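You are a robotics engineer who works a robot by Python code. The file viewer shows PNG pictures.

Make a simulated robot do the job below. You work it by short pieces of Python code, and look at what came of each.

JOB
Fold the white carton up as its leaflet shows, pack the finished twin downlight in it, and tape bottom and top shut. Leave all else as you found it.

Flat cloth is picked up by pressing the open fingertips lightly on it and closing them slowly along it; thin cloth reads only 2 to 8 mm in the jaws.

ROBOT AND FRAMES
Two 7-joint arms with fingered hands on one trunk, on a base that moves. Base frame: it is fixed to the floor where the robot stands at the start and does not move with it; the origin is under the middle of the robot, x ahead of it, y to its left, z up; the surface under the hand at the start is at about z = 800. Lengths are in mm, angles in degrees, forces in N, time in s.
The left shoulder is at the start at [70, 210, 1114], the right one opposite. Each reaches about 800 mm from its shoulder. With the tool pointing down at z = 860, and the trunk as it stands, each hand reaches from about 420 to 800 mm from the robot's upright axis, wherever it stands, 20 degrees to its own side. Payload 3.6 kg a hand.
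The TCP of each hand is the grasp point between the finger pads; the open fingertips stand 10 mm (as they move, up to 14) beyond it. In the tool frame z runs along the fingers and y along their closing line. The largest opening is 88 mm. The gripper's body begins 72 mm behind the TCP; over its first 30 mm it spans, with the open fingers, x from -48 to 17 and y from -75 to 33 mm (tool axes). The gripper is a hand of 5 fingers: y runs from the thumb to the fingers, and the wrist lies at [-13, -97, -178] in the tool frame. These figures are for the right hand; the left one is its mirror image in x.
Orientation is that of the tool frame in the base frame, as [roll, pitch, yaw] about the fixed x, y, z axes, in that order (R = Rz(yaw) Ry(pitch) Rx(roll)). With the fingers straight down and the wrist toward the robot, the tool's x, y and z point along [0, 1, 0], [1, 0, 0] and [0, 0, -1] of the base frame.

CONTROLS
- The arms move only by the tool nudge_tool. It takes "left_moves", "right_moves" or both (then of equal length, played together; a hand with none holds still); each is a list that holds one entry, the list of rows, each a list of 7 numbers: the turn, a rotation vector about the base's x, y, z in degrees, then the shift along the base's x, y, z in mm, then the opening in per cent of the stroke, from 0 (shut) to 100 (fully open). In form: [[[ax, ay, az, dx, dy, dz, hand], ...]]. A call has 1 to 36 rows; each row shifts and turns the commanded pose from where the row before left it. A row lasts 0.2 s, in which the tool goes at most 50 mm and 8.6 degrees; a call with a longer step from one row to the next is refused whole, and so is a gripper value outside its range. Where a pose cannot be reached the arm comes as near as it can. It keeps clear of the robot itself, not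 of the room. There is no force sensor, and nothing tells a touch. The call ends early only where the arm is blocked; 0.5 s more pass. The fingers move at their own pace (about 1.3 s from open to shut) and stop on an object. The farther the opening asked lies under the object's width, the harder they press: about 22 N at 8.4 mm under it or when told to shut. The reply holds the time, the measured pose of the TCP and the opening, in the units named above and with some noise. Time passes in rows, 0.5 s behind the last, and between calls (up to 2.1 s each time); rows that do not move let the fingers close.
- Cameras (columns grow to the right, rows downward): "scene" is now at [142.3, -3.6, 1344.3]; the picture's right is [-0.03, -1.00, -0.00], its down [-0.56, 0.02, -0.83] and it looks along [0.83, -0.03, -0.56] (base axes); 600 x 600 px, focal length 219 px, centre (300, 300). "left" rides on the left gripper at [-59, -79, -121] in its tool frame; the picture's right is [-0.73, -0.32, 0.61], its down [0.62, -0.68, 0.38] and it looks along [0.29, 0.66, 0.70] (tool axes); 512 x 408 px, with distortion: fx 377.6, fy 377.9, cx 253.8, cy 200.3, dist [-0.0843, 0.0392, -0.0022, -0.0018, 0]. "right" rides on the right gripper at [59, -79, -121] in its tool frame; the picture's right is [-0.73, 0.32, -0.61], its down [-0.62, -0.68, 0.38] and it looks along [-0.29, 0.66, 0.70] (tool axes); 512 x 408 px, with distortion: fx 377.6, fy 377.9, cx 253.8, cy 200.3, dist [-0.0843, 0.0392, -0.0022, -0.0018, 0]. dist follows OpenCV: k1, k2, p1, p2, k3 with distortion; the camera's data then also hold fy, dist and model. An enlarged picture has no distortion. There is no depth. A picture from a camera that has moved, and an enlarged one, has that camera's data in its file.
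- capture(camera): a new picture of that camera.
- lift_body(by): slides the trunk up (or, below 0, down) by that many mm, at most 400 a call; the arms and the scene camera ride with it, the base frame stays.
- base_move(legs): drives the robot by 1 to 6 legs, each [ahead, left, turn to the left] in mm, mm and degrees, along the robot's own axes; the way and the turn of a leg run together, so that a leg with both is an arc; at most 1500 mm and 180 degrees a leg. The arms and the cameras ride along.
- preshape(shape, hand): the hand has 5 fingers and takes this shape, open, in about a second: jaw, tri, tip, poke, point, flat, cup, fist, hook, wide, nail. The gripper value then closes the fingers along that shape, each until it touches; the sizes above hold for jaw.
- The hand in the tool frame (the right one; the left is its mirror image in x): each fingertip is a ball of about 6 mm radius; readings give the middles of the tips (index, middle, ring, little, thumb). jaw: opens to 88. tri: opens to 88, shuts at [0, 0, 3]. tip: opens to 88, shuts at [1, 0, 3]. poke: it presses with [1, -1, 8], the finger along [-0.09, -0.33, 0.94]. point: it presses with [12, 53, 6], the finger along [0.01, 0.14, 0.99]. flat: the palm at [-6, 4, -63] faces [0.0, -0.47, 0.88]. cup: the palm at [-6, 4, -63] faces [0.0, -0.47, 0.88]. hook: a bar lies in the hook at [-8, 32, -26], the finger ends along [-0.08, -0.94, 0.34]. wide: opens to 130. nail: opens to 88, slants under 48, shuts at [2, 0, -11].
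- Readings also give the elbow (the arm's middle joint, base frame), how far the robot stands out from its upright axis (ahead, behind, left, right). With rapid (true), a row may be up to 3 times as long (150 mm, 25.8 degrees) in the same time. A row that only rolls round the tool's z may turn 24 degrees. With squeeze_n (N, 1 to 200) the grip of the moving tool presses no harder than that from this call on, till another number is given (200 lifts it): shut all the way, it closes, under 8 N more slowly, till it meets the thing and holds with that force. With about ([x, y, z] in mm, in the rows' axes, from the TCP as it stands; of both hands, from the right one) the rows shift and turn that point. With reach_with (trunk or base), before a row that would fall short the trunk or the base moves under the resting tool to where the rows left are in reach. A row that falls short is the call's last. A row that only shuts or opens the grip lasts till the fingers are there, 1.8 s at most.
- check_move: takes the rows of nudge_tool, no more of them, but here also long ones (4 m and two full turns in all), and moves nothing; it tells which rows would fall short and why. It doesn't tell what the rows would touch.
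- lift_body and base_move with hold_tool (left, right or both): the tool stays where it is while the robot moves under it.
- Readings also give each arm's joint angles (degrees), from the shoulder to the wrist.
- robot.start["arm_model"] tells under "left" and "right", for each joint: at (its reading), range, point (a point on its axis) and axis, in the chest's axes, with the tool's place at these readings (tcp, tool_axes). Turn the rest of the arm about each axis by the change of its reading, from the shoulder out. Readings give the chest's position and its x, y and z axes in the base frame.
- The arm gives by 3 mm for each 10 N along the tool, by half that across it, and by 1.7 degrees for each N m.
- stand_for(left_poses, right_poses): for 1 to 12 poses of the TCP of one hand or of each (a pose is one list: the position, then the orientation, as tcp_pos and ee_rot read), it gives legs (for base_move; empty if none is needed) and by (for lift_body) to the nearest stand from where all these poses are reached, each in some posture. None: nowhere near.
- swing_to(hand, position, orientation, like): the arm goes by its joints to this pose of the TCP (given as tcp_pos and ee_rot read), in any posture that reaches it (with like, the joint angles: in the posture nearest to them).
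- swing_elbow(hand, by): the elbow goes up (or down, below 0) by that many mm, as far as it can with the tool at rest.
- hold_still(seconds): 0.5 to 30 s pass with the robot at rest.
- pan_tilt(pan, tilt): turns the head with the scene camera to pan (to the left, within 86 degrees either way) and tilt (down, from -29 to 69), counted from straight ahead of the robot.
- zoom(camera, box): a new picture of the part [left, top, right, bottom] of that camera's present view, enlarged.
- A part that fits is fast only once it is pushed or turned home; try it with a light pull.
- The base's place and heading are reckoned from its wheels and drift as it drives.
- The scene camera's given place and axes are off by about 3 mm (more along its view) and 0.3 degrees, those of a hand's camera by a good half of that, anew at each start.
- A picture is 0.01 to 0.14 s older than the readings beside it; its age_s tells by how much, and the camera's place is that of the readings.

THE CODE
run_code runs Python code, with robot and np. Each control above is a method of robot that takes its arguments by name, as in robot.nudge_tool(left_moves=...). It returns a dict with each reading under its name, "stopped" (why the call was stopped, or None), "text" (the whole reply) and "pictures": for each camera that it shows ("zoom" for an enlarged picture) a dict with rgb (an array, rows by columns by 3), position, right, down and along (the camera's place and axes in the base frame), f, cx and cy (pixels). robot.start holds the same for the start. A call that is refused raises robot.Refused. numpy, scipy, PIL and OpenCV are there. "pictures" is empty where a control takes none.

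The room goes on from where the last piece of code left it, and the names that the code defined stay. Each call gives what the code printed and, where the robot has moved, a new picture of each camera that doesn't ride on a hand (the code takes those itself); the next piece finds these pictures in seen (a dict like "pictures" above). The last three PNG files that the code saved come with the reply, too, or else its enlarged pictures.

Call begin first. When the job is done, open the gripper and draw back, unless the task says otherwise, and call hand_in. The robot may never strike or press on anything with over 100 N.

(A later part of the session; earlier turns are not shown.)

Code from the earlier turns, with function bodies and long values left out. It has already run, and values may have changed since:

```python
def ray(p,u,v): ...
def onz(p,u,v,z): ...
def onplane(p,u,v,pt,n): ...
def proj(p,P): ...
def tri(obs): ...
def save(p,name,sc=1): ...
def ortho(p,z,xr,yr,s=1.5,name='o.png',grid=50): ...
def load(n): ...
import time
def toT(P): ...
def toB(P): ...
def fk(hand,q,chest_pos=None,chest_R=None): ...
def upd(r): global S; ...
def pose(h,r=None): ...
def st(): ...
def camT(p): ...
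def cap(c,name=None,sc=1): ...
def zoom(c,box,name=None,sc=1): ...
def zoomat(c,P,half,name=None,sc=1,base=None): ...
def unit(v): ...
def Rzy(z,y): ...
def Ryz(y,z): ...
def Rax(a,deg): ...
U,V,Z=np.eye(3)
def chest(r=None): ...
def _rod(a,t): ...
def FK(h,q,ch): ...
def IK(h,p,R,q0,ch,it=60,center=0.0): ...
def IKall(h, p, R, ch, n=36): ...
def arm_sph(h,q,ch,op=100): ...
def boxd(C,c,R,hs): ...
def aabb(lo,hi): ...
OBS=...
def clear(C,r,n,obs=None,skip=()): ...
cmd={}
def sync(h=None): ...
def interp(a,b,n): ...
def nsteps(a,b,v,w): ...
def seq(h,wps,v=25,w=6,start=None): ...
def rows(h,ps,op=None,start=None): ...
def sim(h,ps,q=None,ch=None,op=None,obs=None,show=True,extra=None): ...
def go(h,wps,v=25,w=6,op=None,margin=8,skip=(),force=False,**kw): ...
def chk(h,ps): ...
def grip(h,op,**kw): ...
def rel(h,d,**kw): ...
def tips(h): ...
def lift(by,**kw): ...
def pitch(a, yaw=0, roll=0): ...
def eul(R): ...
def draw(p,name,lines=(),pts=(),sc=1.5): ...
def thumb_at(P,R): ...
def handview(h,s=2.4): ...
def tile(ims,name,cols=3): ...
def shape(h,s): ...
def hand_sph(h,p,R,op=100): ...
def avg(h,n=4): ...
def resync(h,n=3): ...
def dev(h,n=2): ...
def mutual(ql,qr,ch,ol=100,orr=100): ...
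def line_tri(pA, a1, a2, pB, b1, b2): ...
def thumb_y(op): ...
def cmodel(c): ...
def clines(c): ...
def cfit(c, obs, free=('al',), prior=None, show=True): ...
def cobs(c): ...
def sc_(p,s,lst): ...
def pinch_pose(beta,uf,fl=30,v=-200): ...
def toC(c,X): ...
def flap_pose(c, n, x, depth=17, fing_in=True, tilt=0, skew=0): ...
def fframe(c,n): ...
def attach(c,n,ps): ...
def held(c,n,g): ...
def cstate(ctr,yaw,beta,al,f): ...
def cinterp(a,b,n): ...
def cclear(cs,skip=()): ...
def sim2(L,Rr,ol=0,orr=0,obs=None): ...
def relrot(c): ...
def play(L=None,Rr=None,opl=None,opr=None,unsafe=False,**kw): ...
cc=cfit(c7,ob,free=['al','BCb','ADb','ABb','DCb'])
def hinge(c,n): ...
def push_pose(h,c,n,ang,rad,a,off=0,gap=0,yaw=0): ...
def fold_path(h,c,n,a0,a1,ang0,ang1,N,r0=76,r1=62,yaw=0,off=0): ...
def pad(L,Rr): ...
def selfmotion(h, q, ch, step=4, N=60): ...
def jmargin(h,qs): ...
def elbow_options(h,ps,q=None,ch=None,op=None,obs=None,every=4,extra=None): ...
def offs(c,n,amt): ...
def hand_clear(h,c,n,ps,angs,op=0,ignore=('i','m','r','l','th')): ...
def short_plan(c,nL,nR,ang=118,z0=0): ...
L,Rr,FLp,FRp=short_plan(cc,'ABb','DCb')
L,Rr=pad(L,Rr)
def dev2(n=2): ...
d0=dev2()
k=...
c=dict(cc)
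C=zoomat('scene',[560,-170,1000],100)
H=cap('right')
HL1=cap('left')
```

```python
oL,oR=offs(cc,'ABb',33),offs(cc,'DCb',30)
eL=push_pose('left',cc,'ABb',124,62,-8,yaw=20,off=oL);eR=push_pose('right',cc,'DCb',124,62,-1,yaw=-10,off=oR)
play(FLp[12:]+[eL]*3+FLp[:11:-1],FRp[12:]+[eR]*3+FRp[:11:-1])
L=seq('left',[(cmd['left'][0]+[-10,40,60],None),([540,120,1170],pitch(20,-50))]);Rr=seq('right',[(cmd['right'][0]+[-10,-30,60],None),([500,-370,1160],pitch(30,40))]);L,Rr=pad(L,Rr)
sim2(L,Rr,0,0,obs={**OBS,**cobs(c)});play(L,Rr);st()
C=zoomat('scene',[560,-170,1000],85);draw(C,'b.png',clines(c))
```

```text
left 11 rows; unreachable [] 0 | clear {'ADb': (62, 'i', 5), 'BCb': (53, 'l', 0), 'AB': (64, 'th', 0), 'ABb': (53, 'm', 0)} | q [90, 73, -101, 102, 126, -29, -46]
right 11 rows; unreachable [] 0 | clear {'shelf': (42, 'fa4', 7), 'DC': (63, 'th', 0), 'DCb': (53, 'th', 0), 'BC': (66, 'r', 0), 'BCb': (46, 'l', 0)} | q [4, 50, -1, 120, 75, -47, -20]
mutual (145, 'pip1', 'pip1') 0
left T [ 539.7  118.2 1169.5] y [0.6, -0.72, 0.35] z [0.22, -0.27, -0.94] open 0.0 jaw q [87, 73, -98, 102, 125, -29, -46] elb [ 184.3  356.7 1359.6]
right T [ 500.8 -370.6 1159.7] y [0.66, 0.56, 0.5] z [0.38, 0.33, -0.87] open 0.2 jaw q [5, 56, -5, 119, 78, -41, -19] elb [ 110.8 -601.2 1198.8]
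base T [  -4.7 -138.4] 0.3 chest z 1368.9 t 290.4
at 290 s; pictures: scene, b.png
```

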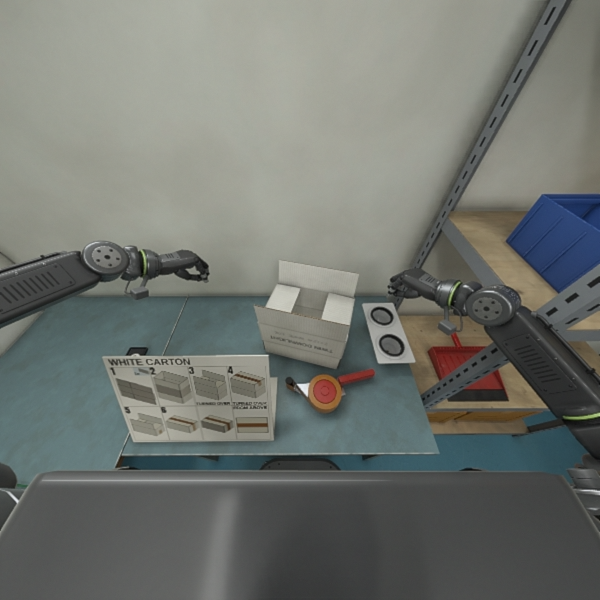

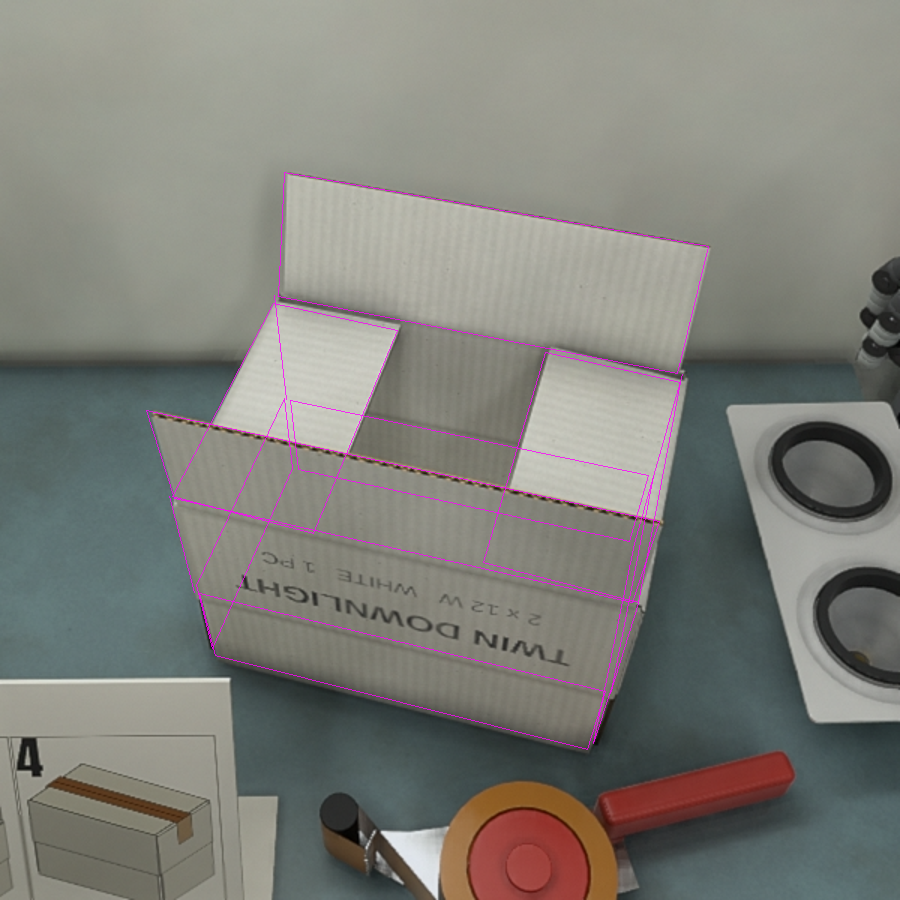

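```python
lib5=r'''
RR=11.7
# gun frame: origin roller middle, columns a (along handle), b (roll side), c=a x b (plate side)
GS=np.array([[0,0,14,12],[0,0,-14,12]]+[[103+28*np.cos(t),60+28*np.sin(t),0,27] for t in np.linspace(0,2*np.pi,8,endpoint=False)]+[[a,36,0,17] for a in(175,200,225,250,278)]+[[175,72,28,3],[162,17,28,3],[58,8,28,3],[11.5,26.5,0,2]],float)
def gunR(t,n,phi):
    f=np.radians(phi);a=np.cos(f)*t+np.sin(f)*n;b=-np.sin(f)*t+np.cos(f)*n;return np.stack([a,b,np.cross(a,b)],1)
def tape_path(ctr,yaw,zs,tail0=55,tail1=78,ph=(85,80,30,25,55),L=283,dens=1):
    t=Rax(Z,yaw)@V;o=np.array([ctr[0],ctr[1],zs])-t*L/2;out=[]
    add=lambda s,z,f: out.append((o+s*t+z*Z,gunR(t,Z,f)))
    for k in np.linspace(0,1,3*dens): add(-RR,-tail0*(1-k),ph[0])
    for k in np.linspace(0,1,7*dens): add(L*k,RR,ph[1]+(ph[2]-ph[1])*k)
    for k in np.linspace(0,1,3*dens): add(L+RR,-tail1*k,ph[3])
    for k in np.linspace(0,1,3*dens)[1:]: add(L+RR,-tail1,ph[3]+(ph[4]-ph[3])*k)
    return out
def grasp(g,c=6): return np.array([g,36,c],float),np.diag([-1.,-1,1])
def g2h(gp,G): return gp[0]+gp[1]@G[0],gp[1]@G[1]
def h2g(hp,G): R=hp[1]@G[1].T;return hp[0]-R@G[0],R
def gun_extra(G):
    e=GS.copy();e[:,:3]=(GS[:,:3]-G[0])@G[1];return e
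def bestpath(h,ps,ch,op=25,extra=None,obs=None,n=18):
    res=[]
    for q,m,e in IKall(h,*ps[0],ch,n):
        qs,bad,best=sim(h,ps,q=q,ch=ch,op=op,obs=obs,show=False,extra=extra)
        if bad: continue
        jm=jmargin(h,qs);k=min(best,key=lambda k:best[k][0]);res.append((min(jm[0]*2,best[k][0]),jm,k,best[k],qs))
    return sorted(res,key=lambda r:-r[0])
def mkch(v,z,u=-3,yaw=0): return np.array([u+3,v,z],float),Rax(Z,yaw)
'''
exec(lib5);open('lib5.py','w').write(lib5)
G=grasp(205);OH={k:OBS[k] for k in('table','shelf','leaflet','wall','brace')}
t0=time.time()
for zs,zc in((1006,1400),(1006,1300),(918,1300),(918,1220)):
  for ctr,yaw in(((568,-162),-15),((590,-100),0),((630,-60),0),((620,-80),-15),((600,-230),0)):
    for bv in(-140,-220):
        ps=[g2h(g,G) for g in tape_path(ctr,yaw,zs)];r=bestpath('left',ps,mkch(bv,zc),extra=gun_extra(G),obs=OH,n=12)
        print(zs,zc,ctr,yaw,bv,r[0][:4] if r else None,np.round(r[0][4][0]).astype(int).tolist() if r else '')
print(time.time()-t0)
```

```text
1006 1400 (568, -162) -15 -140 None 
1006 1400 (568, -162) -15 -220 None 
1006 1400 (590, -100) 0 -140 None 
1006 1400 (590, -100) 0 -220 None 
1006 1400 (630, -60) 0 -140 None 
1006 1400 (630, -60) 0 -220 None 
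1006 1400 (620, -80) -15 -140 None 
1006 1400 (620, -80) -15 -220 (4, (2, 7), 'leaflet', (33, 'fa3', 14)) [16, -13, -41, 81, -80, -66, 170]
1006 1400 (600, -230) 0 -140 None 
1006 1400 (600, -230) 0 -220 None 
1006 1300 (568, -162) -15 -140 None 
1006 1300 (568, -162) -15 -220 None 
1006 1300 (590, -100) 0 -140 None 
1006 1300 (590, -100) 0 -220 None 
1006 1300 (630, -60) 0 -140 None 
1006 1300 (630, -60) 0 -220 None 
1006 1300 (620, -80) -15 -140 None 
1006 1300 (620, -80) -15 -220 (-19, (5, 6), 'leaflet', (-19, 'fa2', 13)) [23, -13, -43, 94, -70, -74, 152]
1006 1300 (600, -230) 0 -140 None 
1006 1300 (600, -230) 0 -220 None 
918 1300 (568, -162) -15 -140 None 
918 1300 (568, -162) -15 -220 None 
918 1300 (590, -100) 0 -140 None 
918 1300 (590, -100) 0 -220 None 
918 1300 (630, -60) 0 -140 None 
918 1300 (630, -60) 0 -220 None 
918 1300 (620, -80) -15 -140 None 
918 1300 (620, -80) -15 -220 (-49, (4, 7), 'leaflet', (-49, 'fa3', 14)) [17, -13, -42, 83, -79, -67, 168]
918 1300 (600, -230) 0 -140 None 
918 1300 (600, -230) 0 -220 None 
918 1220 (568, -162) -15 -140 None 
918 1220 (568, -162) -15 -220 None 
918 1220 (590, -100) 0 -140 None 
918 1220 (590, -100) 0 -220 None 
918 1220 (630, -60) 0 -140 None 
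918 1220 (630, -60) 0 -220 None 
918 1220 (620, -80) -15 -140 None 
918 1220 (620, -80) -15 -220 (-55, (5, 6), 'leaflet', (-55, 'fa2', 9)) [22, -13, -43, 93, -71, -73, 154]
918 1220 (600, -230) 0 -140 None 
918 1220 (600, -230) 0 -220 None 
2.5691301822662354
at 290 s; pictures: none, as the robot has not moved
```

```python
def permargin(h,ps,ch,obs=None,op=25):
    out=[]
    for p,R in ps:
        best=-99
        for q,m,e in IKall(h,p,R,ch,24):
            if m*2<=best: continue
            cl=min(v[0] for v in clear(*arm_sph(h,q,ch,op),obs=obs).values()) if obs else 999
            best=max(best,min(m*2,cl))
        out.append(round(best))
    return out
def graspv(g,rot=0,skew=0,rev=False):
    R=np.diag([-1.,-1,1]) if not rev else np.eye(3)
    return np.array([g,36,0.])+Rax(U,rot)@[0,0,6],Rax(U,rot)@R@Rax(V,skew)
idx=[0,3,6,9,12,14]
for h,g in(('left',205),('right',182)):
  for rot in(0,45,90):
    for ctr,yaw,bv in(((568,-162),-15,-140),((590,-100),0,-140),((590,-160),15,-140),((600,-160),-30,-140)):
        G=graspv(g,rot);tp_=tape_path(ctr,yaw,1006);ps=[g2h(tp_[i],G) for i in idx]
        print(h,rot,ctr,yaw,bv,permargin(h,ps,mkch(bv,1400),OH),permargin(h,ps,mkch(bv,1280),OH))
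```

```text
left 0 (568, -162) -15 -140 [-99, -99, 25, 62, 59, 32] [-99, -99, 7, 55, 56, 14]
left 0 (590, -100) 0 -140 [-99, -99, 10, 39, 22, 31] [-99, -99, 1, 34, 22, 5]
left 0 (590, -160) 15 -140 [-99, -99, -99, 13, 4, 23] [-99, -99, -99, -99, 4, 1]
left 0 (600, -160) -30 -140 [10, 15, 36, 38, 27, 66] [4, -99, 33, 38, 27, 60]
left 45 (568, -162) -15 -140 [-99, -99, -99, 18, 41, -99] [-99, -99, -99, 18, 24, -99]
left 45 (590, -100) 0 -140 [-99, -99, -99, 10, 32, -99] [-99, -99, -99, 0, 20, -99]
left 45 (590, -160) 15 -140 [-99, -99, -99, 7, 11, -99] [-99, -99, -99, -99, 5, -99]
left 45 (600, -160) -30 -140 [-99, -99, 3, 37, -99, 20] [-99, -99, -99, 27, -99, 13]
left 90 (568, -162) -15 -140 [-99, -99, -99, -99, -99, -99] [-99, -99, -99, -99, -99, -99]
left 90 (590, -100) 0 -140 [-99, -99, -99, -99, -99, -99] [-99, -99, -99, -99, -99, -99]
left 90 (590, -160) 15 -140 [-99, -99, -99, -99, -99, -99] [-99, -99, -99, -99, -99, -99]
left 90 (600, -160) -30 -140 [-99, -99, -99, -99, -99, -99] [-99, -99, -99, -99, -99, -99]
right 0 (568, -162) -15 -140 [54, 35, 40, -99, -99, -99] [23, 16, 38, -99, -99, 15]
right 0 (590, -100) 0 -140 [87, 67, 60, -99, -99, -99] [59, 50, 59, -99, -99, 8]
right 0 (590, -160) 15 -140 [67, 77, 79, 22, 2, 42] [53, 63, 66, 24, 5, 42]
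right 0 (600, -160) -30 -140 [49, 35, 30, -99, -99, -99] [18, 16, 34, -99, -99, -99]
right 45 (568, -162) -15 -140 [44, 45, 75, -99, -99, 31] [39, 34, 66, -99, -99, 42]
right 45 (590, -100) 0 -140 [35, 35, 78, -99, -99, -99] [32, 33, 80, -99, -99, 18]
right 45 (590, -160) 15 -140 [-99, -99, 72, 15, -99, 48] [-99, -99, 64, 17, -99, 57]
right 45 (600, -160) -30 -140 [72, 54, 90, -99, -99, -99] [44, 39, 92, -99, -99, -99]
right 90 (568, -162) -15 -140 [-99, -99, -99, -99, -99, -99] [-99, -99, -99, -99, -99, -99]
right 90 (590, -100) 0 -140 [-99, -99, -99, -99, -99, -99] [-99, -99, -99, -99, -99, -99]
right 90 (590, -160) 15 -140 [-99, -99, -99, -99, -99, -99] [-99, -99, -99, -99, -99, -99]
right 90 (600, -160) -30 -140 [4, 10, -99, -99, -99, -99] [-6, 5, 2, -99, -99, -99]
at 290 s; pictures: none, as the robot has not moved
```

```python
rng=np.random.default_rng(0)
PH=(72,70,36,34,53)
def score(h,ctr,yaw,zs,bv,zc,G,bu=-3,byaw=0,n=10):
    ps=[g2h(g,G) for g in tape_path(ctr,yaw,zs,ph=PH)];ch=mkch(bv,zc,bu,byaw)
    for i in(0,9,12,14):
        if not IKall(h,*ps[i],ch,12): return None
    r=bestpath(h,ps,ch,extra=gun_extra(G),obs=OH,n=n)
    return r[0] if r else None
for h,g in(('left',205),('right',182)):
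  for zs in(1006,918):
    t0=time.time();res=[]
    while time.time()-t0<25:
        ctr=(rng.uniform(500,680),rng.uniform(-330,0));yaw=rng.uniform(-45,0) if h=='left' else rng.uniform(-10,40);bv=rng.uniform(-260,-40);zc=rng.uniform(1200,1400)
        r=score(h,ctr,yaw,zs,bv,zc,graspv(g))
        if r: res.append((r[0],np.round(ctr),round(yaw),round(bv),round(zc),r[1],r[2],r[3],np.round(r[4][0]).astype(int).tolist()))
    res.sort(key=lambda r:-r[0]);print(h,zs,len(res))
    for r in res[:6]: print('  ',*r)
```

```text
left 1006 32
   22 [576.  -4.] -26 -220 1356 (12, 2) leaflet (22, 'fa2', 14) [-6, -10, -18, 123, -41, -45, 130]
   18 [523. -90.] -32 -218 1373 (9, 2) leaflet (19, 'fa3', 14) [-18, -12, -31, 125, -55, -41, 136]
   12 [568. -96.] -35 -228 1350 (6, 6) wall (18, 'held', 10) [9, 12, -45, 123, -43, -66, 155]
   10 [ 632. -156.] -24 -211 1351 (7, 6) leaflet (10, 'fa2', 14) [23, -10, -46, 90, -57, -70, 165]
   8 [ 505. -110.] -35 -133 1359 (4, 6) leaflet (12, 'fa3', 12) [5, -2, -59, 116, -62, -72, 158]
   6 [ 535. -156.] -21 -240 1396 (3, 6) leaflet (29, 'fa3', 12) [8, -3, -53, 103, -67, -74, 169]
left 918 24
   0 [621. -95.] -21 -157 1394 (1, 6) leaflet (0, 'fa3', 14) [18, -13, -44, 67, -75, -60, -171]
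   -18 [ 519. -143.] -41 -229 1360 (3, 7) leaflet (-18, 'fa3', 14) [-6, 12, -48, 114, -61, -50, 169]
   -19 [552. -65.] -37 -176 1332 (7, 7) leaflet (-19, 'fa3', 14) [1, 11, -46, 115, -54, -55, 165]
   -30 [620. -33.] -34 -41 1208 (1, 2) wall (-30, 'held', 10) [121, -22, -142, 101, -138, 79, 74]
   -32 [608. -36.] -21 -157 1349 (1, 2) leaflet (-32, 'fa3', 14) [0, -22, -21, 90, -81, -39, 166]
   -44 [567. -39.] -30 -114 1314 (6, 7) leaflet (-44, 'fa3', 14) [9, 1, -50, 105, -59, -65, 166]
right 1006 19
   38 [ 665. -279.] -1 -74 1290 (19, 6) shelf (42, 'fa2', 2) [31, 48, -16, 84, 100, -37, -152]
   26 [ 659. -230.] -7 -60 1315 (13, 2) leaflet (57, 'fa2', 12) [48, 64, -60, 95, 80, -4, -113]
   20 [601. -77.] 14 -64 1245 (10, 2) leaflet (24, 'wrist', 12) [61, 53, -63, 100, 98, -18, -129]
   20 [ 588. -274.] 2 -125 1320 (10, 6) leaflet (24, 'fa4', 12) [12, 45, -6, 103, 89, -36, -145]
   13 [ 644. -289.] 9 -117 1266 (8, 6) shelf (13, 'wrist', 0) [35, 24, 10, 81, 79, -70, -157]
   10 [ 613. -291.] 1 -59 1224 (5, 6) shelf (31, 'fa3', 2) [25, 55, -5, 94, 101, -45, -145]
right 918 16
   16 [ 648. -271.] -1 -50 1242 (8, 7) leaflet (17, 'fa4', 12) [25, 48, -15, 82, 109, -36, -164]
   -16 [ 563. -269.] -8 -188 1213 (1, 2) leaflet (-16, 'fa4', 12) [108, 65, -137, 125, -38, -36, 22]
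   -23 [ 506. -264.] 19 -200 1266 (5, 2) brace (-23, 'pp1', 12) [10, 12, 12, 106, 78, -73, -161]
   -26 [ 568. -219.] 37 -127 1374 (8, 6) brace (-26, 'pip1', 12) [66, 28, -117, 28, 25, 73, -49]
   -32 [ 505. -196.] 15 -72 1336 (11, 3) leaflet (-32, 'heel', 13) [85, 64, -133, 96, -121, -38, 90]
   -42 [ 603. -304.] 39 -236 1298 (1, 5) shelf (-42, 'fa1', 3) [58, 22, -40, 27, -53, 77, -24]
at 290 s; pictures: none, as the robot has not moved
```

```python
def quick(h,ctr,yaw,zs,bv,zc,G,bu=-3):
    tp_=tape_path(ctr,yaw,zs,ph=PH);ch=mkch(bv,zc,bu);ex=gun_extra(G);sc=99
    ps=[g2h(tp_[i],G) for i in(0,9,12,14,3)]
    for p,R in ps:
        C_,r_,n_=hand_sph(h,p,R,25);C_=np.vstack([C_,p+ex[:,:3]@R.T]);r_=np.r_[r_,ex[:,3]]
        sc=min(sc,min((boxd(C_,*o)-r_).min() for k,o in OH.items()))
        if sc<15: return None
        if not 240<np.linalg.norm(C_[21]-(ch[0]+[67,210 if h=='left' else -210,0]))<585: return None
    m=[]
    for p,R in ps:
        m+=permargin(h,[(p,R)],ch,OH)
        if m[-1]<15: return None
    return min(min(m),sc)
RES={}
for h in('left','right'):
    t0=time.time();res=[]
    while time.time()-t0<100:
        ctr=(rng.uniform(420,680),rng.uniform(-380,50));yaw=rng.uniform(-180,180);bv=rng.uniform(-260,-40);zc=rng.uniform(1100,1400)
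        rot=rng.choice([0,90,-90,180]);rev=bool(rng.integers(2));g=182 if (h=='right')!=rev else 205
        s=quick(h,ctr,yaw,918,bv,zc,graspv(g,rot,0,rev))
        if s: res.append((round(s),int(rot),rev,round(yaw),np.round(ctr),round(bv),round(zc)))
    res.sort(key=lambda r:-r[0]);print(h,len(res));RES[h]=res;seenk={}
    for r in res:
        k=(r[1],r[2]);seenk[k]=seenk.get(k,0)+1
        if seenk[k]<=4: print('  ',*r)
```

```text
left 262
   28 90 False 164 [ 589. -131.] -173 1217
   28 180 True -176 [673. -29.] -248 1286
   28 180 False 108 [ 504. -345.] -242 1261
   28 90 False -171 [605.  43.] -163 1381
   28 90 False -180 [580. -71.] -209 1344
   28 180 True 141 [ 573. -188.] -219 1207
   28 180 False 109 [ 552. -207.] -176 1346
   28 180 True 135 [ 426. -181.] -213 1391
   28 180 True 157 [639. -82.] -241 1287
   28 90 False -173 [602.  -7.] -148 1159
   28 0 False -57 [ 441. -164.] -56 1340
   28 180 False 99 [ 447. -375.] -225 1364
   28 180 False 103 [ 539. -341.] -217 1305
   28 0 False -45 [505. -83.] -60 1365
   28 0 False -42 [ 497. -124.] -165 1385
   28 0 False -58 [ 425. -191.] -135 1384
   20 90 True -37 [444.   2.] -149 1353
   19 90 True -33 [553. -51.] -195 1337
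   19 90 True -50 [ 495. -215.] -212 1391
   18 90 True -27 [497. -71.] -236 1380
   18 -90 True 96 [ 472. -357.] -159 1249
   17 -90 True 111 [ 465. -274.] -200 1242
   16 -90 True 111 [ 435. -212.] -235 1251
right 142
   28 -90 False 69 [ 431. -306.] -255 1191
   28 0 True 93 [ 474. -264.] -225 1309
   28 90 True -11 [ 511. -224.] -74 1279
   28 180 False -171 [ 639. -144.] -240 1222
   28 180 False 137 [ 514. -342.] -211 1320
   28 -90 False 69 [ 440. -224.] -124 1223
   28 0 True 102 [ 447. -120.] -177 1303
   28 0 True 98 [ 421. -110.] -175 1347
   28 180 False 147 [ 455. -294.] -128 1346
   28 0 False -6 [ 661. -266.] -93 1262
   28 180 False 115 [ 491. -361.] -70 1325
   28 90 True -37 [ 511. -337.] -56 1183
   28 0 True 73 [ 427. -239.] -157 1343
   28 0 False -6 [ 624. -289.] -87 1299
   28 0 False -12 [ 651. -277.] -48 1157
   28 -90 False 60 [ 454. -266.] -177 1158
   28 0 False -18 [ 606. -313.] -70 1329
   28 90 True -29 [ 488. -351.] -62 1373
   28 90 True -20 [ 464. -302.] -47 1101
   27 -90 False 76 [ 446. -164.] -110 1196
   25 90 False -113 [ 421. -176.] -203 1328
   22 -90 True 121 [ 461. -348.] -131 1237
   21 -90 True 133 [ 451. -344.] -88 1137
   20 -90 True 117 [ 452. -355.] -109 1195
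   18 -90 True 120 [ 463. -367.] -229 1217
   17 90 False -134 [ 497. -274.] -228 1354
at 290 s; pictures: none, as the robot has not moved
```

```python
def carton_clear_gun(ctr,yaw):
    c=cstate([ctr[0],ctr[1],946],yaw,90,90,{});pts=np.vstack([np.linspace(l[j],l[j+1],12) for l in clines(c) for j in range(len(l)-1)])
    return min(boxd(pts,*OBS[k]).min() for k in('roll','roll2','roller','handle','dl','leafback','wall'))
def quick2(ctr,yaw,zs,bv,zc,G,h='left'):
    tp_=tape_path(ctr,yaw,zs,ph=PH);ch=mkch(bv,zc);ex=gun_extra(G);sc=99;ps=[g2h(tp_[i],G) for i in(0,9,12,14,3,6)]
    for p,R in ps:
        C_,r_,n_=hand_sph(h,p,R,25);C_=np.vstack([C_,p+ex[:,:3]@R.T]);r_=np.r_[r_,ex[:,3]]
        sc=min(sc,min((boxd(C_,*o)-r_).min() for k,o in OH.items() if k!='table'))
        if sc<18: return None
    m=[]
    for p,R in ps:
        m+=permargin(h,[(p,R)],ch,OH)
        if m[-1]<15: return None
    return min(min(m),sc+10),m,round(sc)
G=graspv(205);res=[];t0=time.time()
while time.time()-t0<70:
    ctr=(rng.uniform(500,640),rng.uniform(-200,20));yaw=rng.uniform(-50,-15);bv=rng.uniform(-250,-100);zc=rng.uniform(1250,1405)
    cg=carton_clear_gun(ctr,yaw)
    if cg<25: continue
    s=quick2(ctr,yaw,1006,bv,zc,G)
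    if s: res.append((s[0],np.round(ctr),round(yaw),round(bv),round(zc),s[1],s[2],round(cg)))
res.sort(key=lambda r:-r[0]);print(len(res))
for r in res[:12]:
    ps=[g2h(g,G) for g in tape_path(r[1],r[2],1006,ph=PH)];b=bestpath('left',ps,mkch(r[3],r[4]),extra=gun_extra(G),obs=OH,n=24)
    print(*r,'|',(b[0][:4],np.round(b[0][4][0]).astype(int).tolist(),np.round(b[0][4][12]).astype(int).tolist()) if b else None)
```

```text
125
38 [559. -34.] -24 -195 1403 [38, 73, 83, 78, 38, 49] 78 26 | ((30, (15, 7), 'leaflet', (37, 'fa3', 14)), [-4, -4, -32, 112, -62, -52, 157], [29, 28, 2, 56, 52, -33, 106])
37 [587. -40.] -24 -247 1402 [46, 85, 37, 94, 43, 56] 56 53 | ((22, (11, 4), 'leaflet', (50, 'fa3', 14)), [-1, 0, -26, 113, -53, -49, 153], [48, 29, 1, 23, 73, -31, 74])
36 [615.   2.] -16 -210 1402 [36, 81, 69, 93, 37, 54] 77 72 | ((24, (12, 7), 'leaflet', (43, 'fa3', 14)), [8, -5, -26, 101, -61, -54, 160], [40, 29, 4, 37, 55, -27, 98])
36 [583. -25.] -26 -205 1381 [43, 79, 72, 93, 36, 52] 49 46 | ((36, (19, 6), 'leaflet', (36, 'fa3', 14)), [-1, -2, -29, 115, -52, -52, 149], [42, 27, 4, 40, 58, -35, 91])
35 [573. -69.] -23 -249 1390 [40, 74, 87, 85, 35, 46] 75 42 | ((33, (18, 2), 'leaflet', (33, 'fa3', 14)), [-1, -3, -30, 113, -58, -53, 154], [33, 28, 5, 51, 52, -35, 102])
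35 [573. -17.] -32 -130 1372 [38, 64, 56, 76, 35, 49] 28 29 | ((23, (15, 2), 'leaflet', (23, 'fa2', 14)), [-2, -6, -35, 116, -54, -51, 146], [40, 20, 5, 47, 49, -39, 96])
35 [620.  15.] -20 -175 1382 [35, 73, 63, 85, 35, 50] 49 59 | ((32, (16, 2), 'leaflet', (37, 'fa2', 14)), [8, -5, -27, 104, -57, -54, 155], [45, 26, 6, 33, 52, -31, 94])
34 [578.   4.] -29 -164 1369 [44, 70, 62, 87, 34, 52] 36 41 | ((30, (18, 4), 'leaflet', (30, 'fa2', 14)), [-2, -1, -30, 119, -48, -52, 145], [43, 25, 5, 40, 56, -38, 90])
32 [631. -47.] -21 -224 1362 [32, 56, 50, 68, 32, 52] 30 46 | ((24, (14, 2), 'leaflet', (24, 'fa2', 14)), [11, -7, -27, 104, -54, -56, 151], [49, 23, 10, 33, 46, -33, 95])
31 [567. -79.] -33 -165 1405 [47, 67, 58, 84, 31, 51] 30 30 | ((26, (13, 2), 'wall', (27, 'held', 10)), [-5, -8, -36, 109, -61, -46, 153], [39, 20, -3, 44, 54, -32, 96])
31 [586. -22.] -29 -196 1358 [44, 63, 55, 80, 31, 51] 29 45 | ((24, (17, 6), 'leaflet', (24, 'fa2', 14)), [0, -1, -29, 120, -45, -53, 143], [47, 25, 8, 36, 54, -39, 87])
31 [581. -27.] -19 -219 1390 [37, 73, 80, 79, 31, 46] 79 57 | ((32, (16, 7), 'leaflet', (32, 'fa3', 14)), [2, -4, -29, 110, -60, -56, 156], [30, 28, 7, 54, 47, -34, 108])
at 290 s; pictures: none, as the robot has not moved
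```

```python
Rb=pitch(-5,125)
wp=[([400,-370,1120],pitch(10,80)),([330,-370,1060],Rb)]
ps=seq('right',wp);elbow_options('right',ps,op=0,obs={**OBS,**cobs(c)},every=8);print(chk('right',ps)[:150])
```

```text
dz -108 bad 0 jm (1, 6) shelf (32, 'fa4', 6) [41, 68, -58, 119, 101, -80, -82]
 dz -63 bad 0 jm (1, 6) shelf (31, 'fa4', 4) [41, 68, -58, 119, 101, -80, -82]
 dz 10 bad 0 jm (1, 6) shelf (22, 'fa4', 4) [41, 68, -58, 119, 101, -80, -82]
 dz 79 bad 0 jm (1, 6) shelf (18, 'fa4', 4) [41, 68, -58, 119, 101, -80, -82]
 dz 115 bad 0 jm (1, 6) shelf (17, 'fa4', 3) [41, 68, -58, 119, 101, -80, -82]
 dz 134 bad 0 jm (7, 6) shelf (16, 'fa4', 4) [56, 71, -76, 119, 104, -74, -83]
 dz 150 bad 0 jm (13, 6) shelf (16, 'fa4', 4) [74, 71, -96, 119, 108, -68, -85]
 dz 167 bad 0 jm (18, 6) shelf (16, 'fa4', 3) [89, 70, -113, 119, 112, -63, -87]
 dz 183 bad 0 jm (1, 3) shelf (16, 'fa4', 4) [115, 61, -146, 119, -56, 50, 85]
 dz 184 bad 0 jm (1, 3) shelf (16, 'fa4', 4) [115, 61, -146, 119, -56, 50, 85]
every row is in reach
right fingertips at the last pose, as now bent (base frame): [[387.0, -312.0, 1059.0], [394.0, -301.0, 1057.0], [404.0, -290.0,
at 290 s; pictures: scene
```

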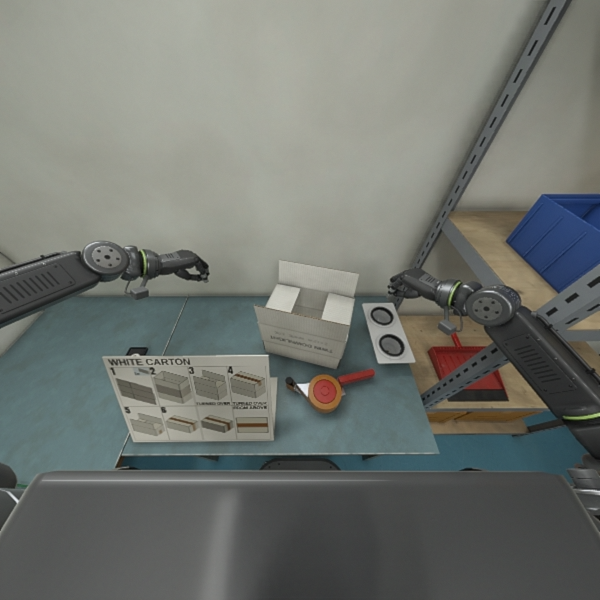

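```python
wp=[([380,-360,1100],pitch(20,75)),([250,-370,1000],pitch(15,100))]
ps=seq('right',wp);sim('right',ps,op=0,obs={**OBS,**cobs(c)});print(chk('right',ps)[:100])
go('right',wp);st();Hb=cap('right')
draw(Hb,'a.png',lines=[[[196,v,800] for v in range(-500,300,50)]]+[[[u,-140,z] for z in range(600,1100,50)] for u in(50,100,150)],sc=2)
```

```text
right 14 rows; unreachable [] 0 | clear {'shelf': (31, 'fa4', 2)} | q [-27, 62, -2, 120, 105, -69, -89]
every row is in reach
right fingertips at the last pose, as now bent (base frame): [[306.0, -324.0, 
left T [ 539.6  117.7 1169.9] y [0.6, -0.72, 0.35] z [0.22, -0.27, -0.94] open 0.0 jaw q [88, 73, -98, 102, 124, -29, -45] elb [ 183.3  358.5 1357.4]
right T [ 250.  -369.7 1000.7] y [-0.17, 0.95, 0.26] z [-0.04, 0.25, -0.97] open 0.2 jaw q [-28, 64, -3, 121, 107, -66, -89] elb [  31.6 -621.5 1232.9]
base T [  -4.7 -138.4] 0.3 chest z 1365.8 t 293.8
at 294 s; pictures: scene, a.png
```

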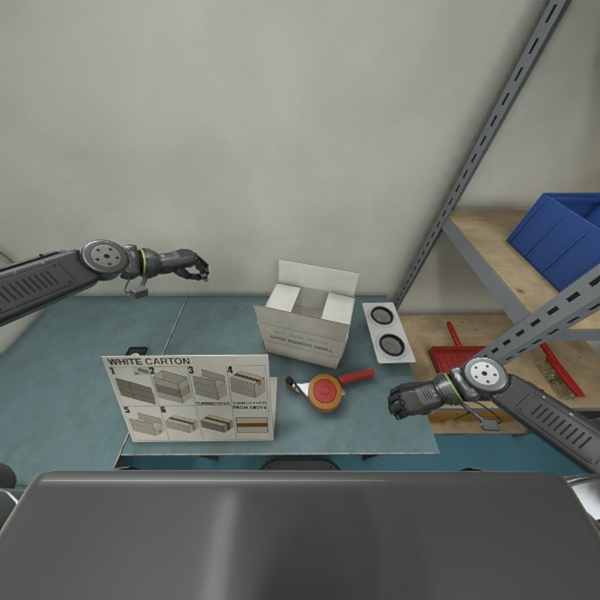

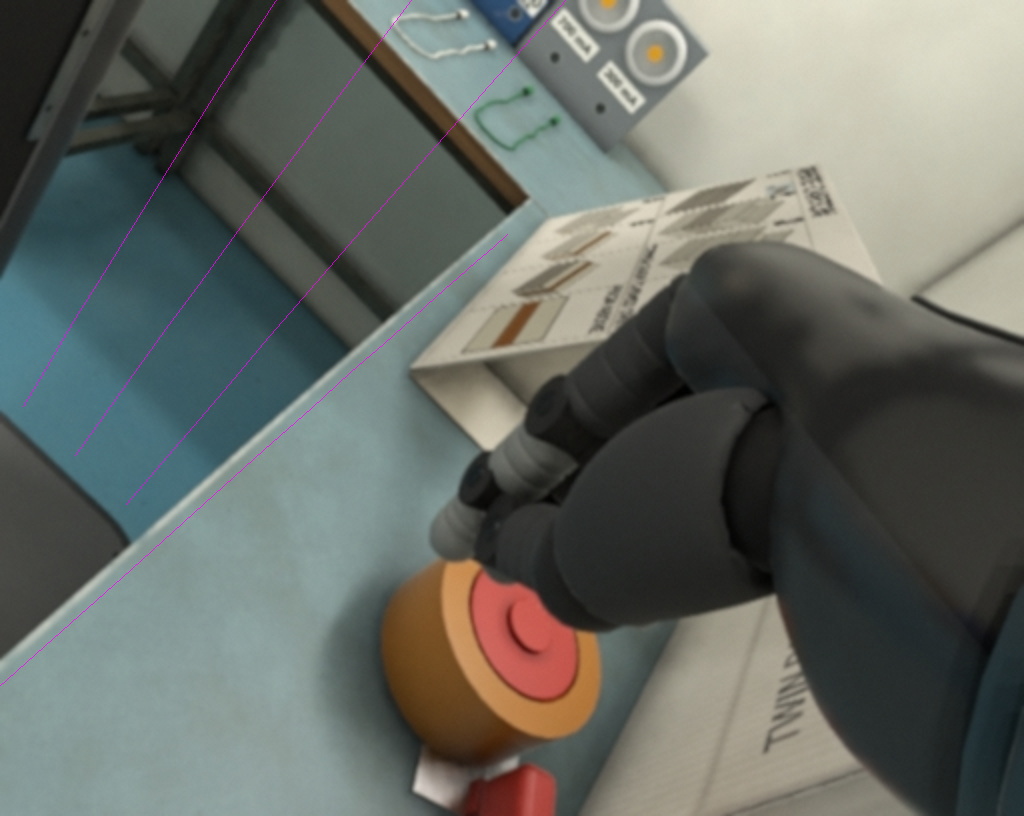

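```python
wp=[([170,-400,960],pitch(-22,75))]
ps=seq('right',wp);sim('right',ps,op=0);print(chk('right',ps)[:100])
go('right',wp);st();Hb2=cap('right','a.png',2)
Sb=cap('scene');Sz=zoom('scene',[100,400,520,500],'b.png',2)
```

```text
right 8 rows; unreachable [] 0 | clear {} | q [-51, 63, -1, 143, 42, -63, -30]
every row is in reach
right fingertips at the last pose, as now bent (base frame): [[232.0, -366.0, 
left T [ 539.9  117.8 1169.7] y [0.6, -0.72, 0.35] z [0.22, -0.27, -0.94] open 0.0 jaw q [88, 73, -98, 102, 124, -29, -45] elb [ 186.2  360.2 1356.4]
right T [ 169.9 -399.7  959.5] y [0.23, 0.9, -0.37] z [-0.09, -0.36, -0.93] open 0.2 jaw q [-51, 62, -1, 143, 42, -63, -31] elb [ -26.3 -619.1 1254.2]
base T [  -4.7 -138.4] 0.3 chest z 1365.4 t 295.9
at 296 s; pictures: scene, a.png, b.png
```

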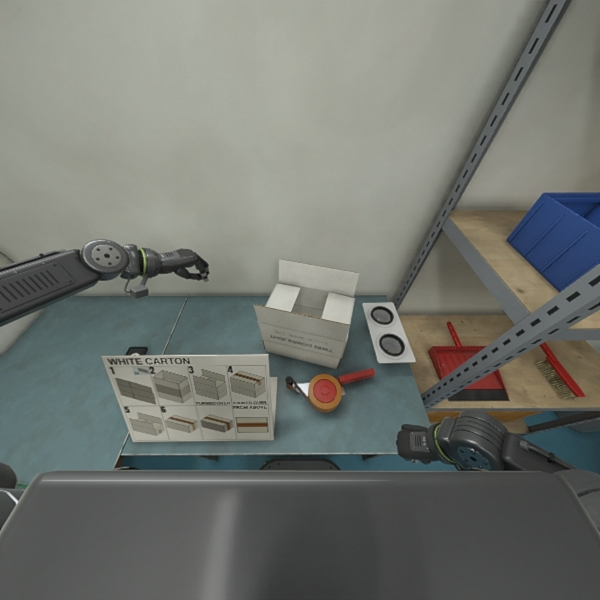

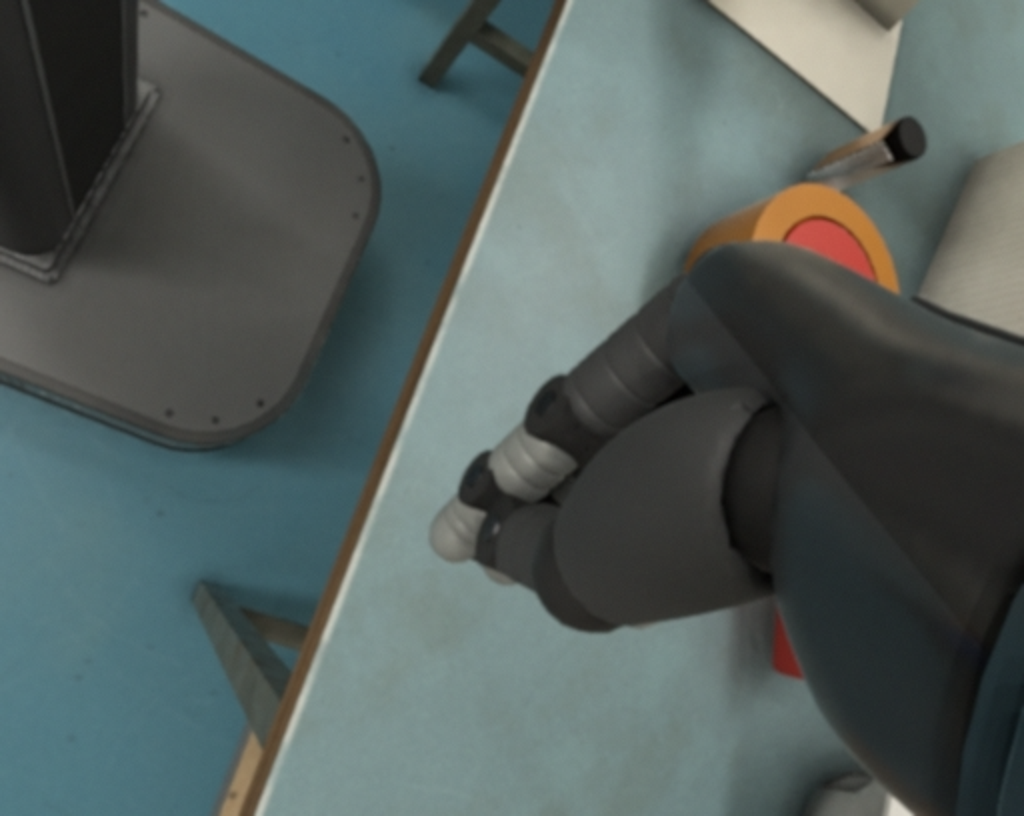

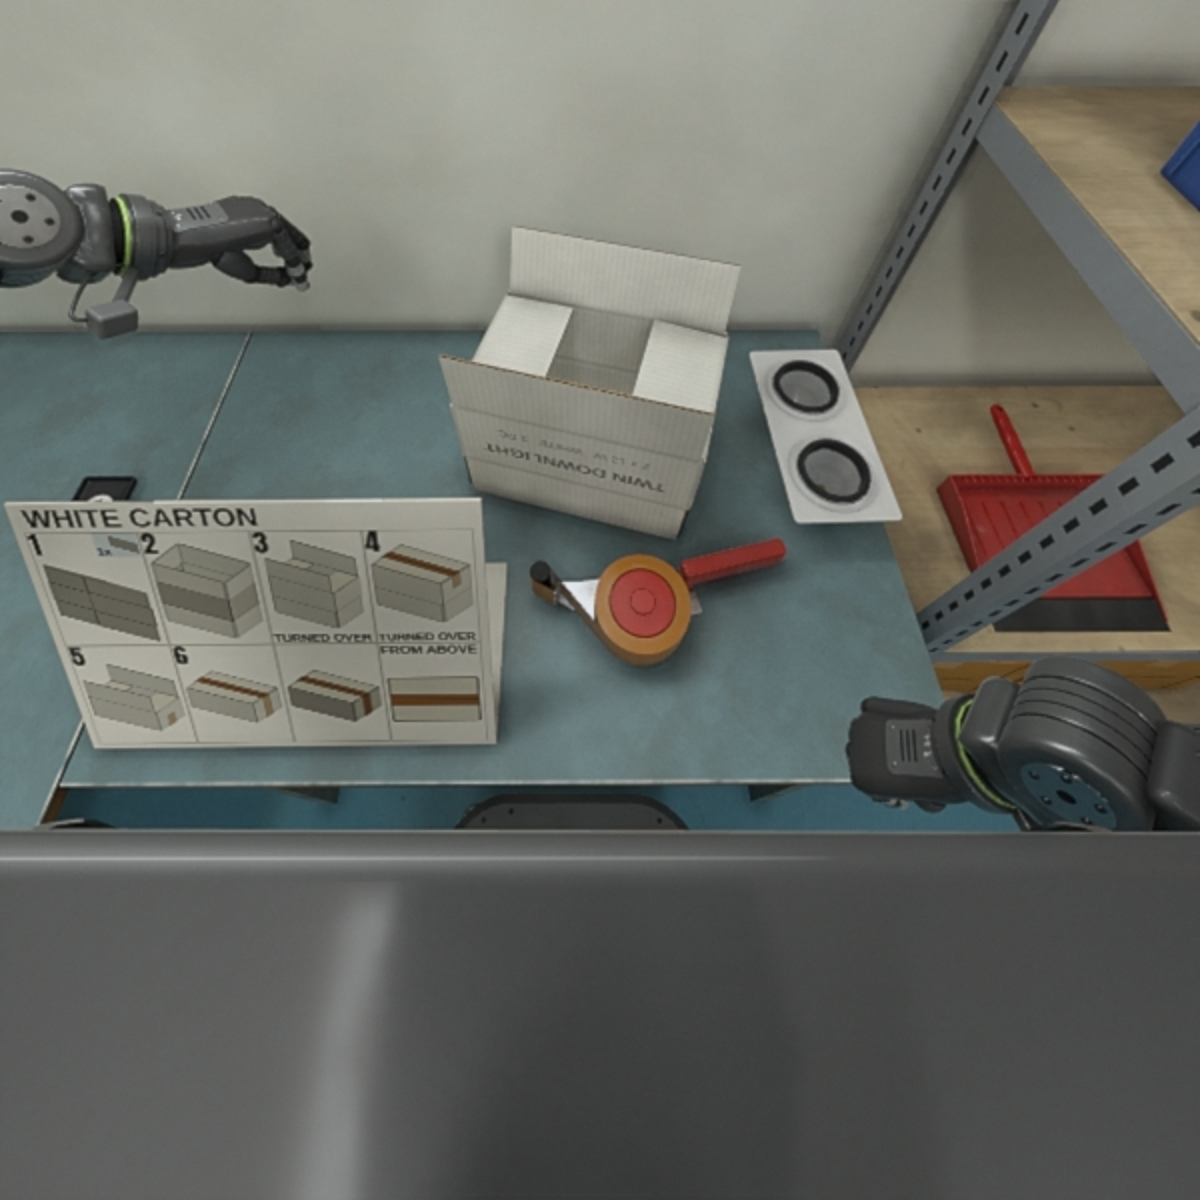

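```python
print('right leg foot',onz(Hb2,203/2,582/2,0),onz(Hb2,193/2,600/2,0),'left leg foot',onz(Hb2,435/2,86/2,0))
X,e=tri([(Hb2,261/2,403/2),(Sz,637/2,811/2)]);print('screw',X,e)
X,e=tri([(Hb2,356/2,216/2),(Sz,510/2,811/2)]);print('screw',X,e)
z=X[2]
print([onz(Hb2,u/2,v/2,z) for u,v in[(330,320),(100,418),(215,442),(250,50),(50,283),(160,92)]])
```

```text
right leg foot [ 233.5 -504.1    0. ] [ 230.8 -530.3    0. ] left leg foot [249.3 347.1   0. ]
screw [ 204.7 -261.7   81.1] [4.3, 4.3]
screw [198.6 -31.4 236.3] [1.9, 1.9]
[array([ 218.7, -162.7,  236.3]), array([  44.9, -364.9,  236.3]), array([ 158.6, -343.1,  236.3]), array([  6.5,  90.4, 236.3]), array([ -55. , -258.1,  236.3]), array([-53.1, -12.4, 236.3])]
at 296 s; pictures: none, as the robot has not moved
```

```python
go('right',[([300,-370,1050],pitch(5,75)),([420,-360,1140],pitch(25,50))])
def hold_poses(ctr,yaw,zs,hy):
    t=Rax(Z,yaw)@V;cdir=np.cross(t,Z);o=np.array([ctr[0],ctr[1],zs+10])
    return [(o+t*40,pitch(10,hy)),(o+cdir*70,pitch(20,hy))]
def quick3(ctr,yaw,zs,bu,bv,zc,G,h='left'):
    tp_=tape_path(ctr,yaw,zs,ph=PH);ch=mkch(bv,zc,bu);ex=gun_extra(G);sc=99;ps=[g2h(tp_[i],G) for i in(0,9,12,14,3,6)]
    for p,R in ps:
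        C_,r_,n_=hand_sph(h,p,R,25);C_=np.vstack([C_,p+ex[:,:3]@R.T]);r_=np.r_[r_,ex[:,3]]
        sc=min(sc,min((boxd(C_,*o)-r_).min() for k,o in OH.items() if k!='table'))
        if sc<18: return None
    m=[]
    for p,R in ps:
        m+=permargin(h,[(p,R)],ch,OH)
        if m[-1]<15: return None
    hm=permargin('right',hold_poses(ctr,yaw,zs,yaw+115),ch,OH)
    return min(min(m),sc+10,min(hm)),m,round(sc),hm
RS={}
for zs in(1006,918):
    res=[];t0=time.time()
    while time.time()-t0<90:
        ctr=(rng.uniform(480,660),rng.uniform(-260,20));yaw=rng.uniform(-55,-10);bv=rng.uniform(-245,-60);zc=rng.uniform(1220,1405);bu=rng.uniform(-20,120)
        s=quick3(ctr,yaw,zs,bu,bv,zc,G)
        if s: res.append((s[0],np.round(ctr),round(yaw),round(bu),round(bv),round(zc),*s[1:],round(carton_clear_gun(ctr,yaw))))
    res.sort(key=lambda r:-r[0]);print(zs,len(res));RS[zs]=res
    for r in res[:10]: print('  ',*r)
```

```text
1006 96
   31 [ 498. -128.] -47 2 -99 1393 [42, 69, 66, 76, 31, 44] 27 [98, 78] -6
   31 [521. -29.] -27 12 -128 1393 [32, 61, 72, 61, 31, 36] 61 [53, 64] -14
   30 [531. -72.] -35 -19 -189 1405 [52, 92, 82, 86, 34, 54] 53 [30, 43] 0
   28 [538.   1.] -34 10 -65 1361 [31, 64, 61, 63, 28, 31] 49 [68, 83] 6
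   27 [ 547. -157.] -38 28 -187 1387 [43, 62, 52, 67, 27, 40] 20 [75, 51] -20
   27 [542.  -6.] -34 -11 -110 1352 [37, 84, 74, 65, 27, 49] 45 [46, 63] 10
   27 [ 490. -213.] -46 -2 -168 1387 [35, 65, 75, 77, 27, 41] 40 [60, 54] -15
   27 [ 506. -186.] -46 54 -165 1376 [45, 63, 62, 70, 27, 32] 24 [48, 55] -28
   26 [ 533. -118.] -32 -16 -182 1389 [38, 63, 77, 72, 26, 41] 67 [55, 61] -12
   26 [ 499. -149.] -26 21 -231 1403 [29, 73, 53, 48, 30, 26] 48 [66, 50] -27
918 198
   39 [ 483. -170.] -47 67 -144 1389 [47, 67, 63, 39, 49, 40] 40 [79, 73] -23
   38 [548. -69.] -32 107 -172 1396 [54, 89, 60, 45, 38, 38] 46 [57, 74] 15
   37 [ 509. -103.] -39 95 -140 1405 [53, 93, 62, 37, 46, 39] 41 [87, 82] -7
   35.63662477115963 [ 531. -168.] -40 13 -181 1392 [48, 69, 57, 48, 46, 45] 26 [71, 80] -28
   35 [ 481. -123.] -46 20 -126 1358 [52, 65, 46, 35, 38, 39] 40 [93, 87] -6
   35 [ 488. -247.] -46 39 -211 1331 [41, 68, 52, 37, 35, 36] 44 [47, 40] -14
   35 [ 526. -220.] -37 -12 -238 1349 [37, 65, 37, 37, 37, 35] 49 [66, 53] -1
   35 [ 491. -136.] -48 65 -86 1384 [48, 72, 70, 50, 46, 35] 30 [98, 93] -6
   34 [ 507. -212.] -44 47 -154 1405 [39, 75, 65, 47, 34, 37] 33 [79, 63] -24
   34 [484. -79.] -45 27 -113 1399 [37, 72, 50, 34, 42, 40] 36 [58, 101] -5
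at 299 s; pictures: scene
```

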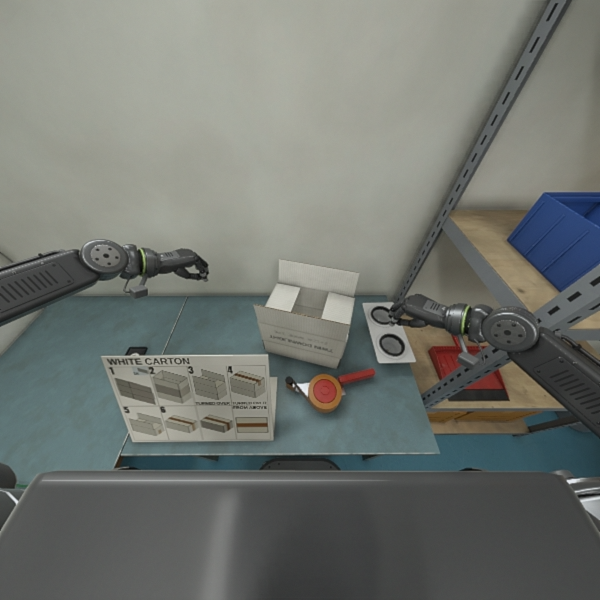

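```python
def ev(x,zs=1006,needgun=True):
    ctr,yaw,bu,bv,zc=x[:2],x[2],x[3],x[4],min(x[5],1400)
    if bv<-235 or bu>120: return -9,None
    if needgun and carton_clear_gun(ctr,yaw)<22: return -9,None
    s=quick3(ctr,yaw,zs,bu,bv,zc,G)
    return (s[0],s) if s else (-9,None)
x=np.array([580,-55,-28,10,-200,1400.]);best=ev(x);print(best);t0=time.time()
while time.time()-t0<60:
    y=x+rng.normal(size=6)*[10,20,3,15,20,8];y[5]=min(y[5],1400);e=ev(y)
    if e[0]>=best[0]: x,best=y,e
print(x,best,carton_clear_gun(x[:2],x[2]))
ps=[g2h(g,G) for g in tape_path(x[:2],x[2],1006,ph=PH)];ch=mkch(x[4],x[5],x[3]);b=bestpath('left',ps,ch,extra=gun_extra(G),obs=OH,n=36)
for r in b[:3]: print(r[:4],[np.round(r[4][i]).astype(int).tolist() for i in(0,6,9,12,14)])
```

```text
(-99, (-99, [42, 74, 66, 91, 40, 50], 41, [-99, -99]))
[ 566.7  -88.7  -32.1   26.3 -192.4 1397.2] (37, (37, [42, 69, 60, 85, 37, 46], 32, [41, 51])) 24.858593286907166
(32, (17, 7), 'wall', (32, 'held', 10)) [[-6, -2, -40, 116, -61, -52, 155], [11, 12, -10, 117, -1, -58, 137], [29, 28, -3, 79, 40, -48, 123], [30, 25, -4, 59, 52, -35, 106], [19, 22, -4, 82, 24, -31, 120]]
(24, (12, 2), 'leaflet', (28, 'fa2', 14)) [[-11, -8, -35, 116, -62, -45, 150], [10, 6, -5, 117, -1, -58, 129], [29, 22, 5, 79, 37, -52, 117], [30, 21, 4, 59, 48, -39, 101], [19, 17, 3, 82, 25, -34, 110]]
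(24, (12, 7), 'wall', (32, 'held', 10)) [[-1, 4, -46, 116, -59, -60, 160], [12, 20, -15, 117, -2, -58, 146], [30, 34, -11, 79, 43, -44, 130], [31, 30, -14, 59, 57, -30, 112], [19, 27, -11, 82, 21, -29, 130]]
at 299 s; pictures: none, as the robot has not moved
```

```python
lift(32);upd(robot.base_move(legs=[[31,-52,0]]));sync();st()
cc['f'].update(ABb=89,DCb=89)
C=zoomat('scene',[560,-170,1000],85);draw(C,'b.png',clines(cc))
tL=flap_pose(cc,'ADb',120,depth=20,tilt=-12);tR=flap_pose(cc,'BCb',215,depth=20,fing_in=False,tilt=-22)
print(tL[1][:,2],tR[1][:,2])
gL=attach(cc,'ADb',tL);gR=attach(cc,'BCb',tR)
ct=cstate([567,-89,cmodel(cc)['ctr'][2]],-32,90,cc['al'],cc['f'])
L=seq('left',[(tL[0]+[0,0,55],tL[1]),tL]);Rr=seq('right',[(tR[0]+[0,0,55],tR[1]),tR]);L,Rr=pad(L,Rr)
cs=cinterp(cc,ct,10)
sim2(L,Rr,45,45,obs={**OBS,**cobs(cc)});sim2(L+[held(c,'ADb',gL) for c in cs],Rr+[held(c,'BCb',gR) for c in cs],45,45);print(cclear(cs))
```

```text
STOPPED: stopped in leg 1: the robot was blocked (the scanner: something stands in an arm's way); the commanded pose is now the measured one
left T [ 564.3   76.8 1202.4] y [0.6, -0.72, 0.35] z [0.22, -0.27, -0.94] open 0.0 jaw q [89, 73, -100, 102, 125, -29, -46] elb [ 211.4  320.7 1391.4]
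right T [ 446.3 -401.3 1172.9] y [0.58, 0.7, 0.42] z [0.27, 0.32, -0.91] open 0.2 jaw q [-14, 65, 6, 129, 90, -40, -28] elb [  90.  -664.9 1267.7]
base T [  26.3 -178.4] -0.2 chest z 1397.8 t 304.2
[ 0.3 -0.1 -1. ] [ 0. -0. -1.]
left 15 rows; unreachable [] 0 | clear {'AD': (60, 'th', 11), 'ADb': (15, 'l', 11)} | q [68, 40, -103, 124, 6, -70, 90]
right 15 rows; unreachable [] 0 | clear {'shelf': (17, 'fa4', 0), 'DCb': (58, 'th', 14), 'BC': (56, 'th', 14), 'BCb': (10, 'r', 13)} | q [64, 21, -78, 77, 30, -74, 75]
mutual (90, 'pp1', 'cam') 14
left 25 rows; unreachable [] 0 | clear {} | q [76, 61, -111, 121, 10, -32, 74]
right 25 rows; unreachable [] 0 | clear {'shelf': (17, 'fa4', 0)} | q [82, 11, -107, 76, 48, -80, 109]
mutual (90, 'pp1', 'cam') 14
{'table': (1, 0), 'roll': (24, 8), 'roller': (38, 9), 'handle': (45, 0), 'roll2': (10, 4), 'tape': (36, 9)}
at 304 s; pictures: scene, b.png
```

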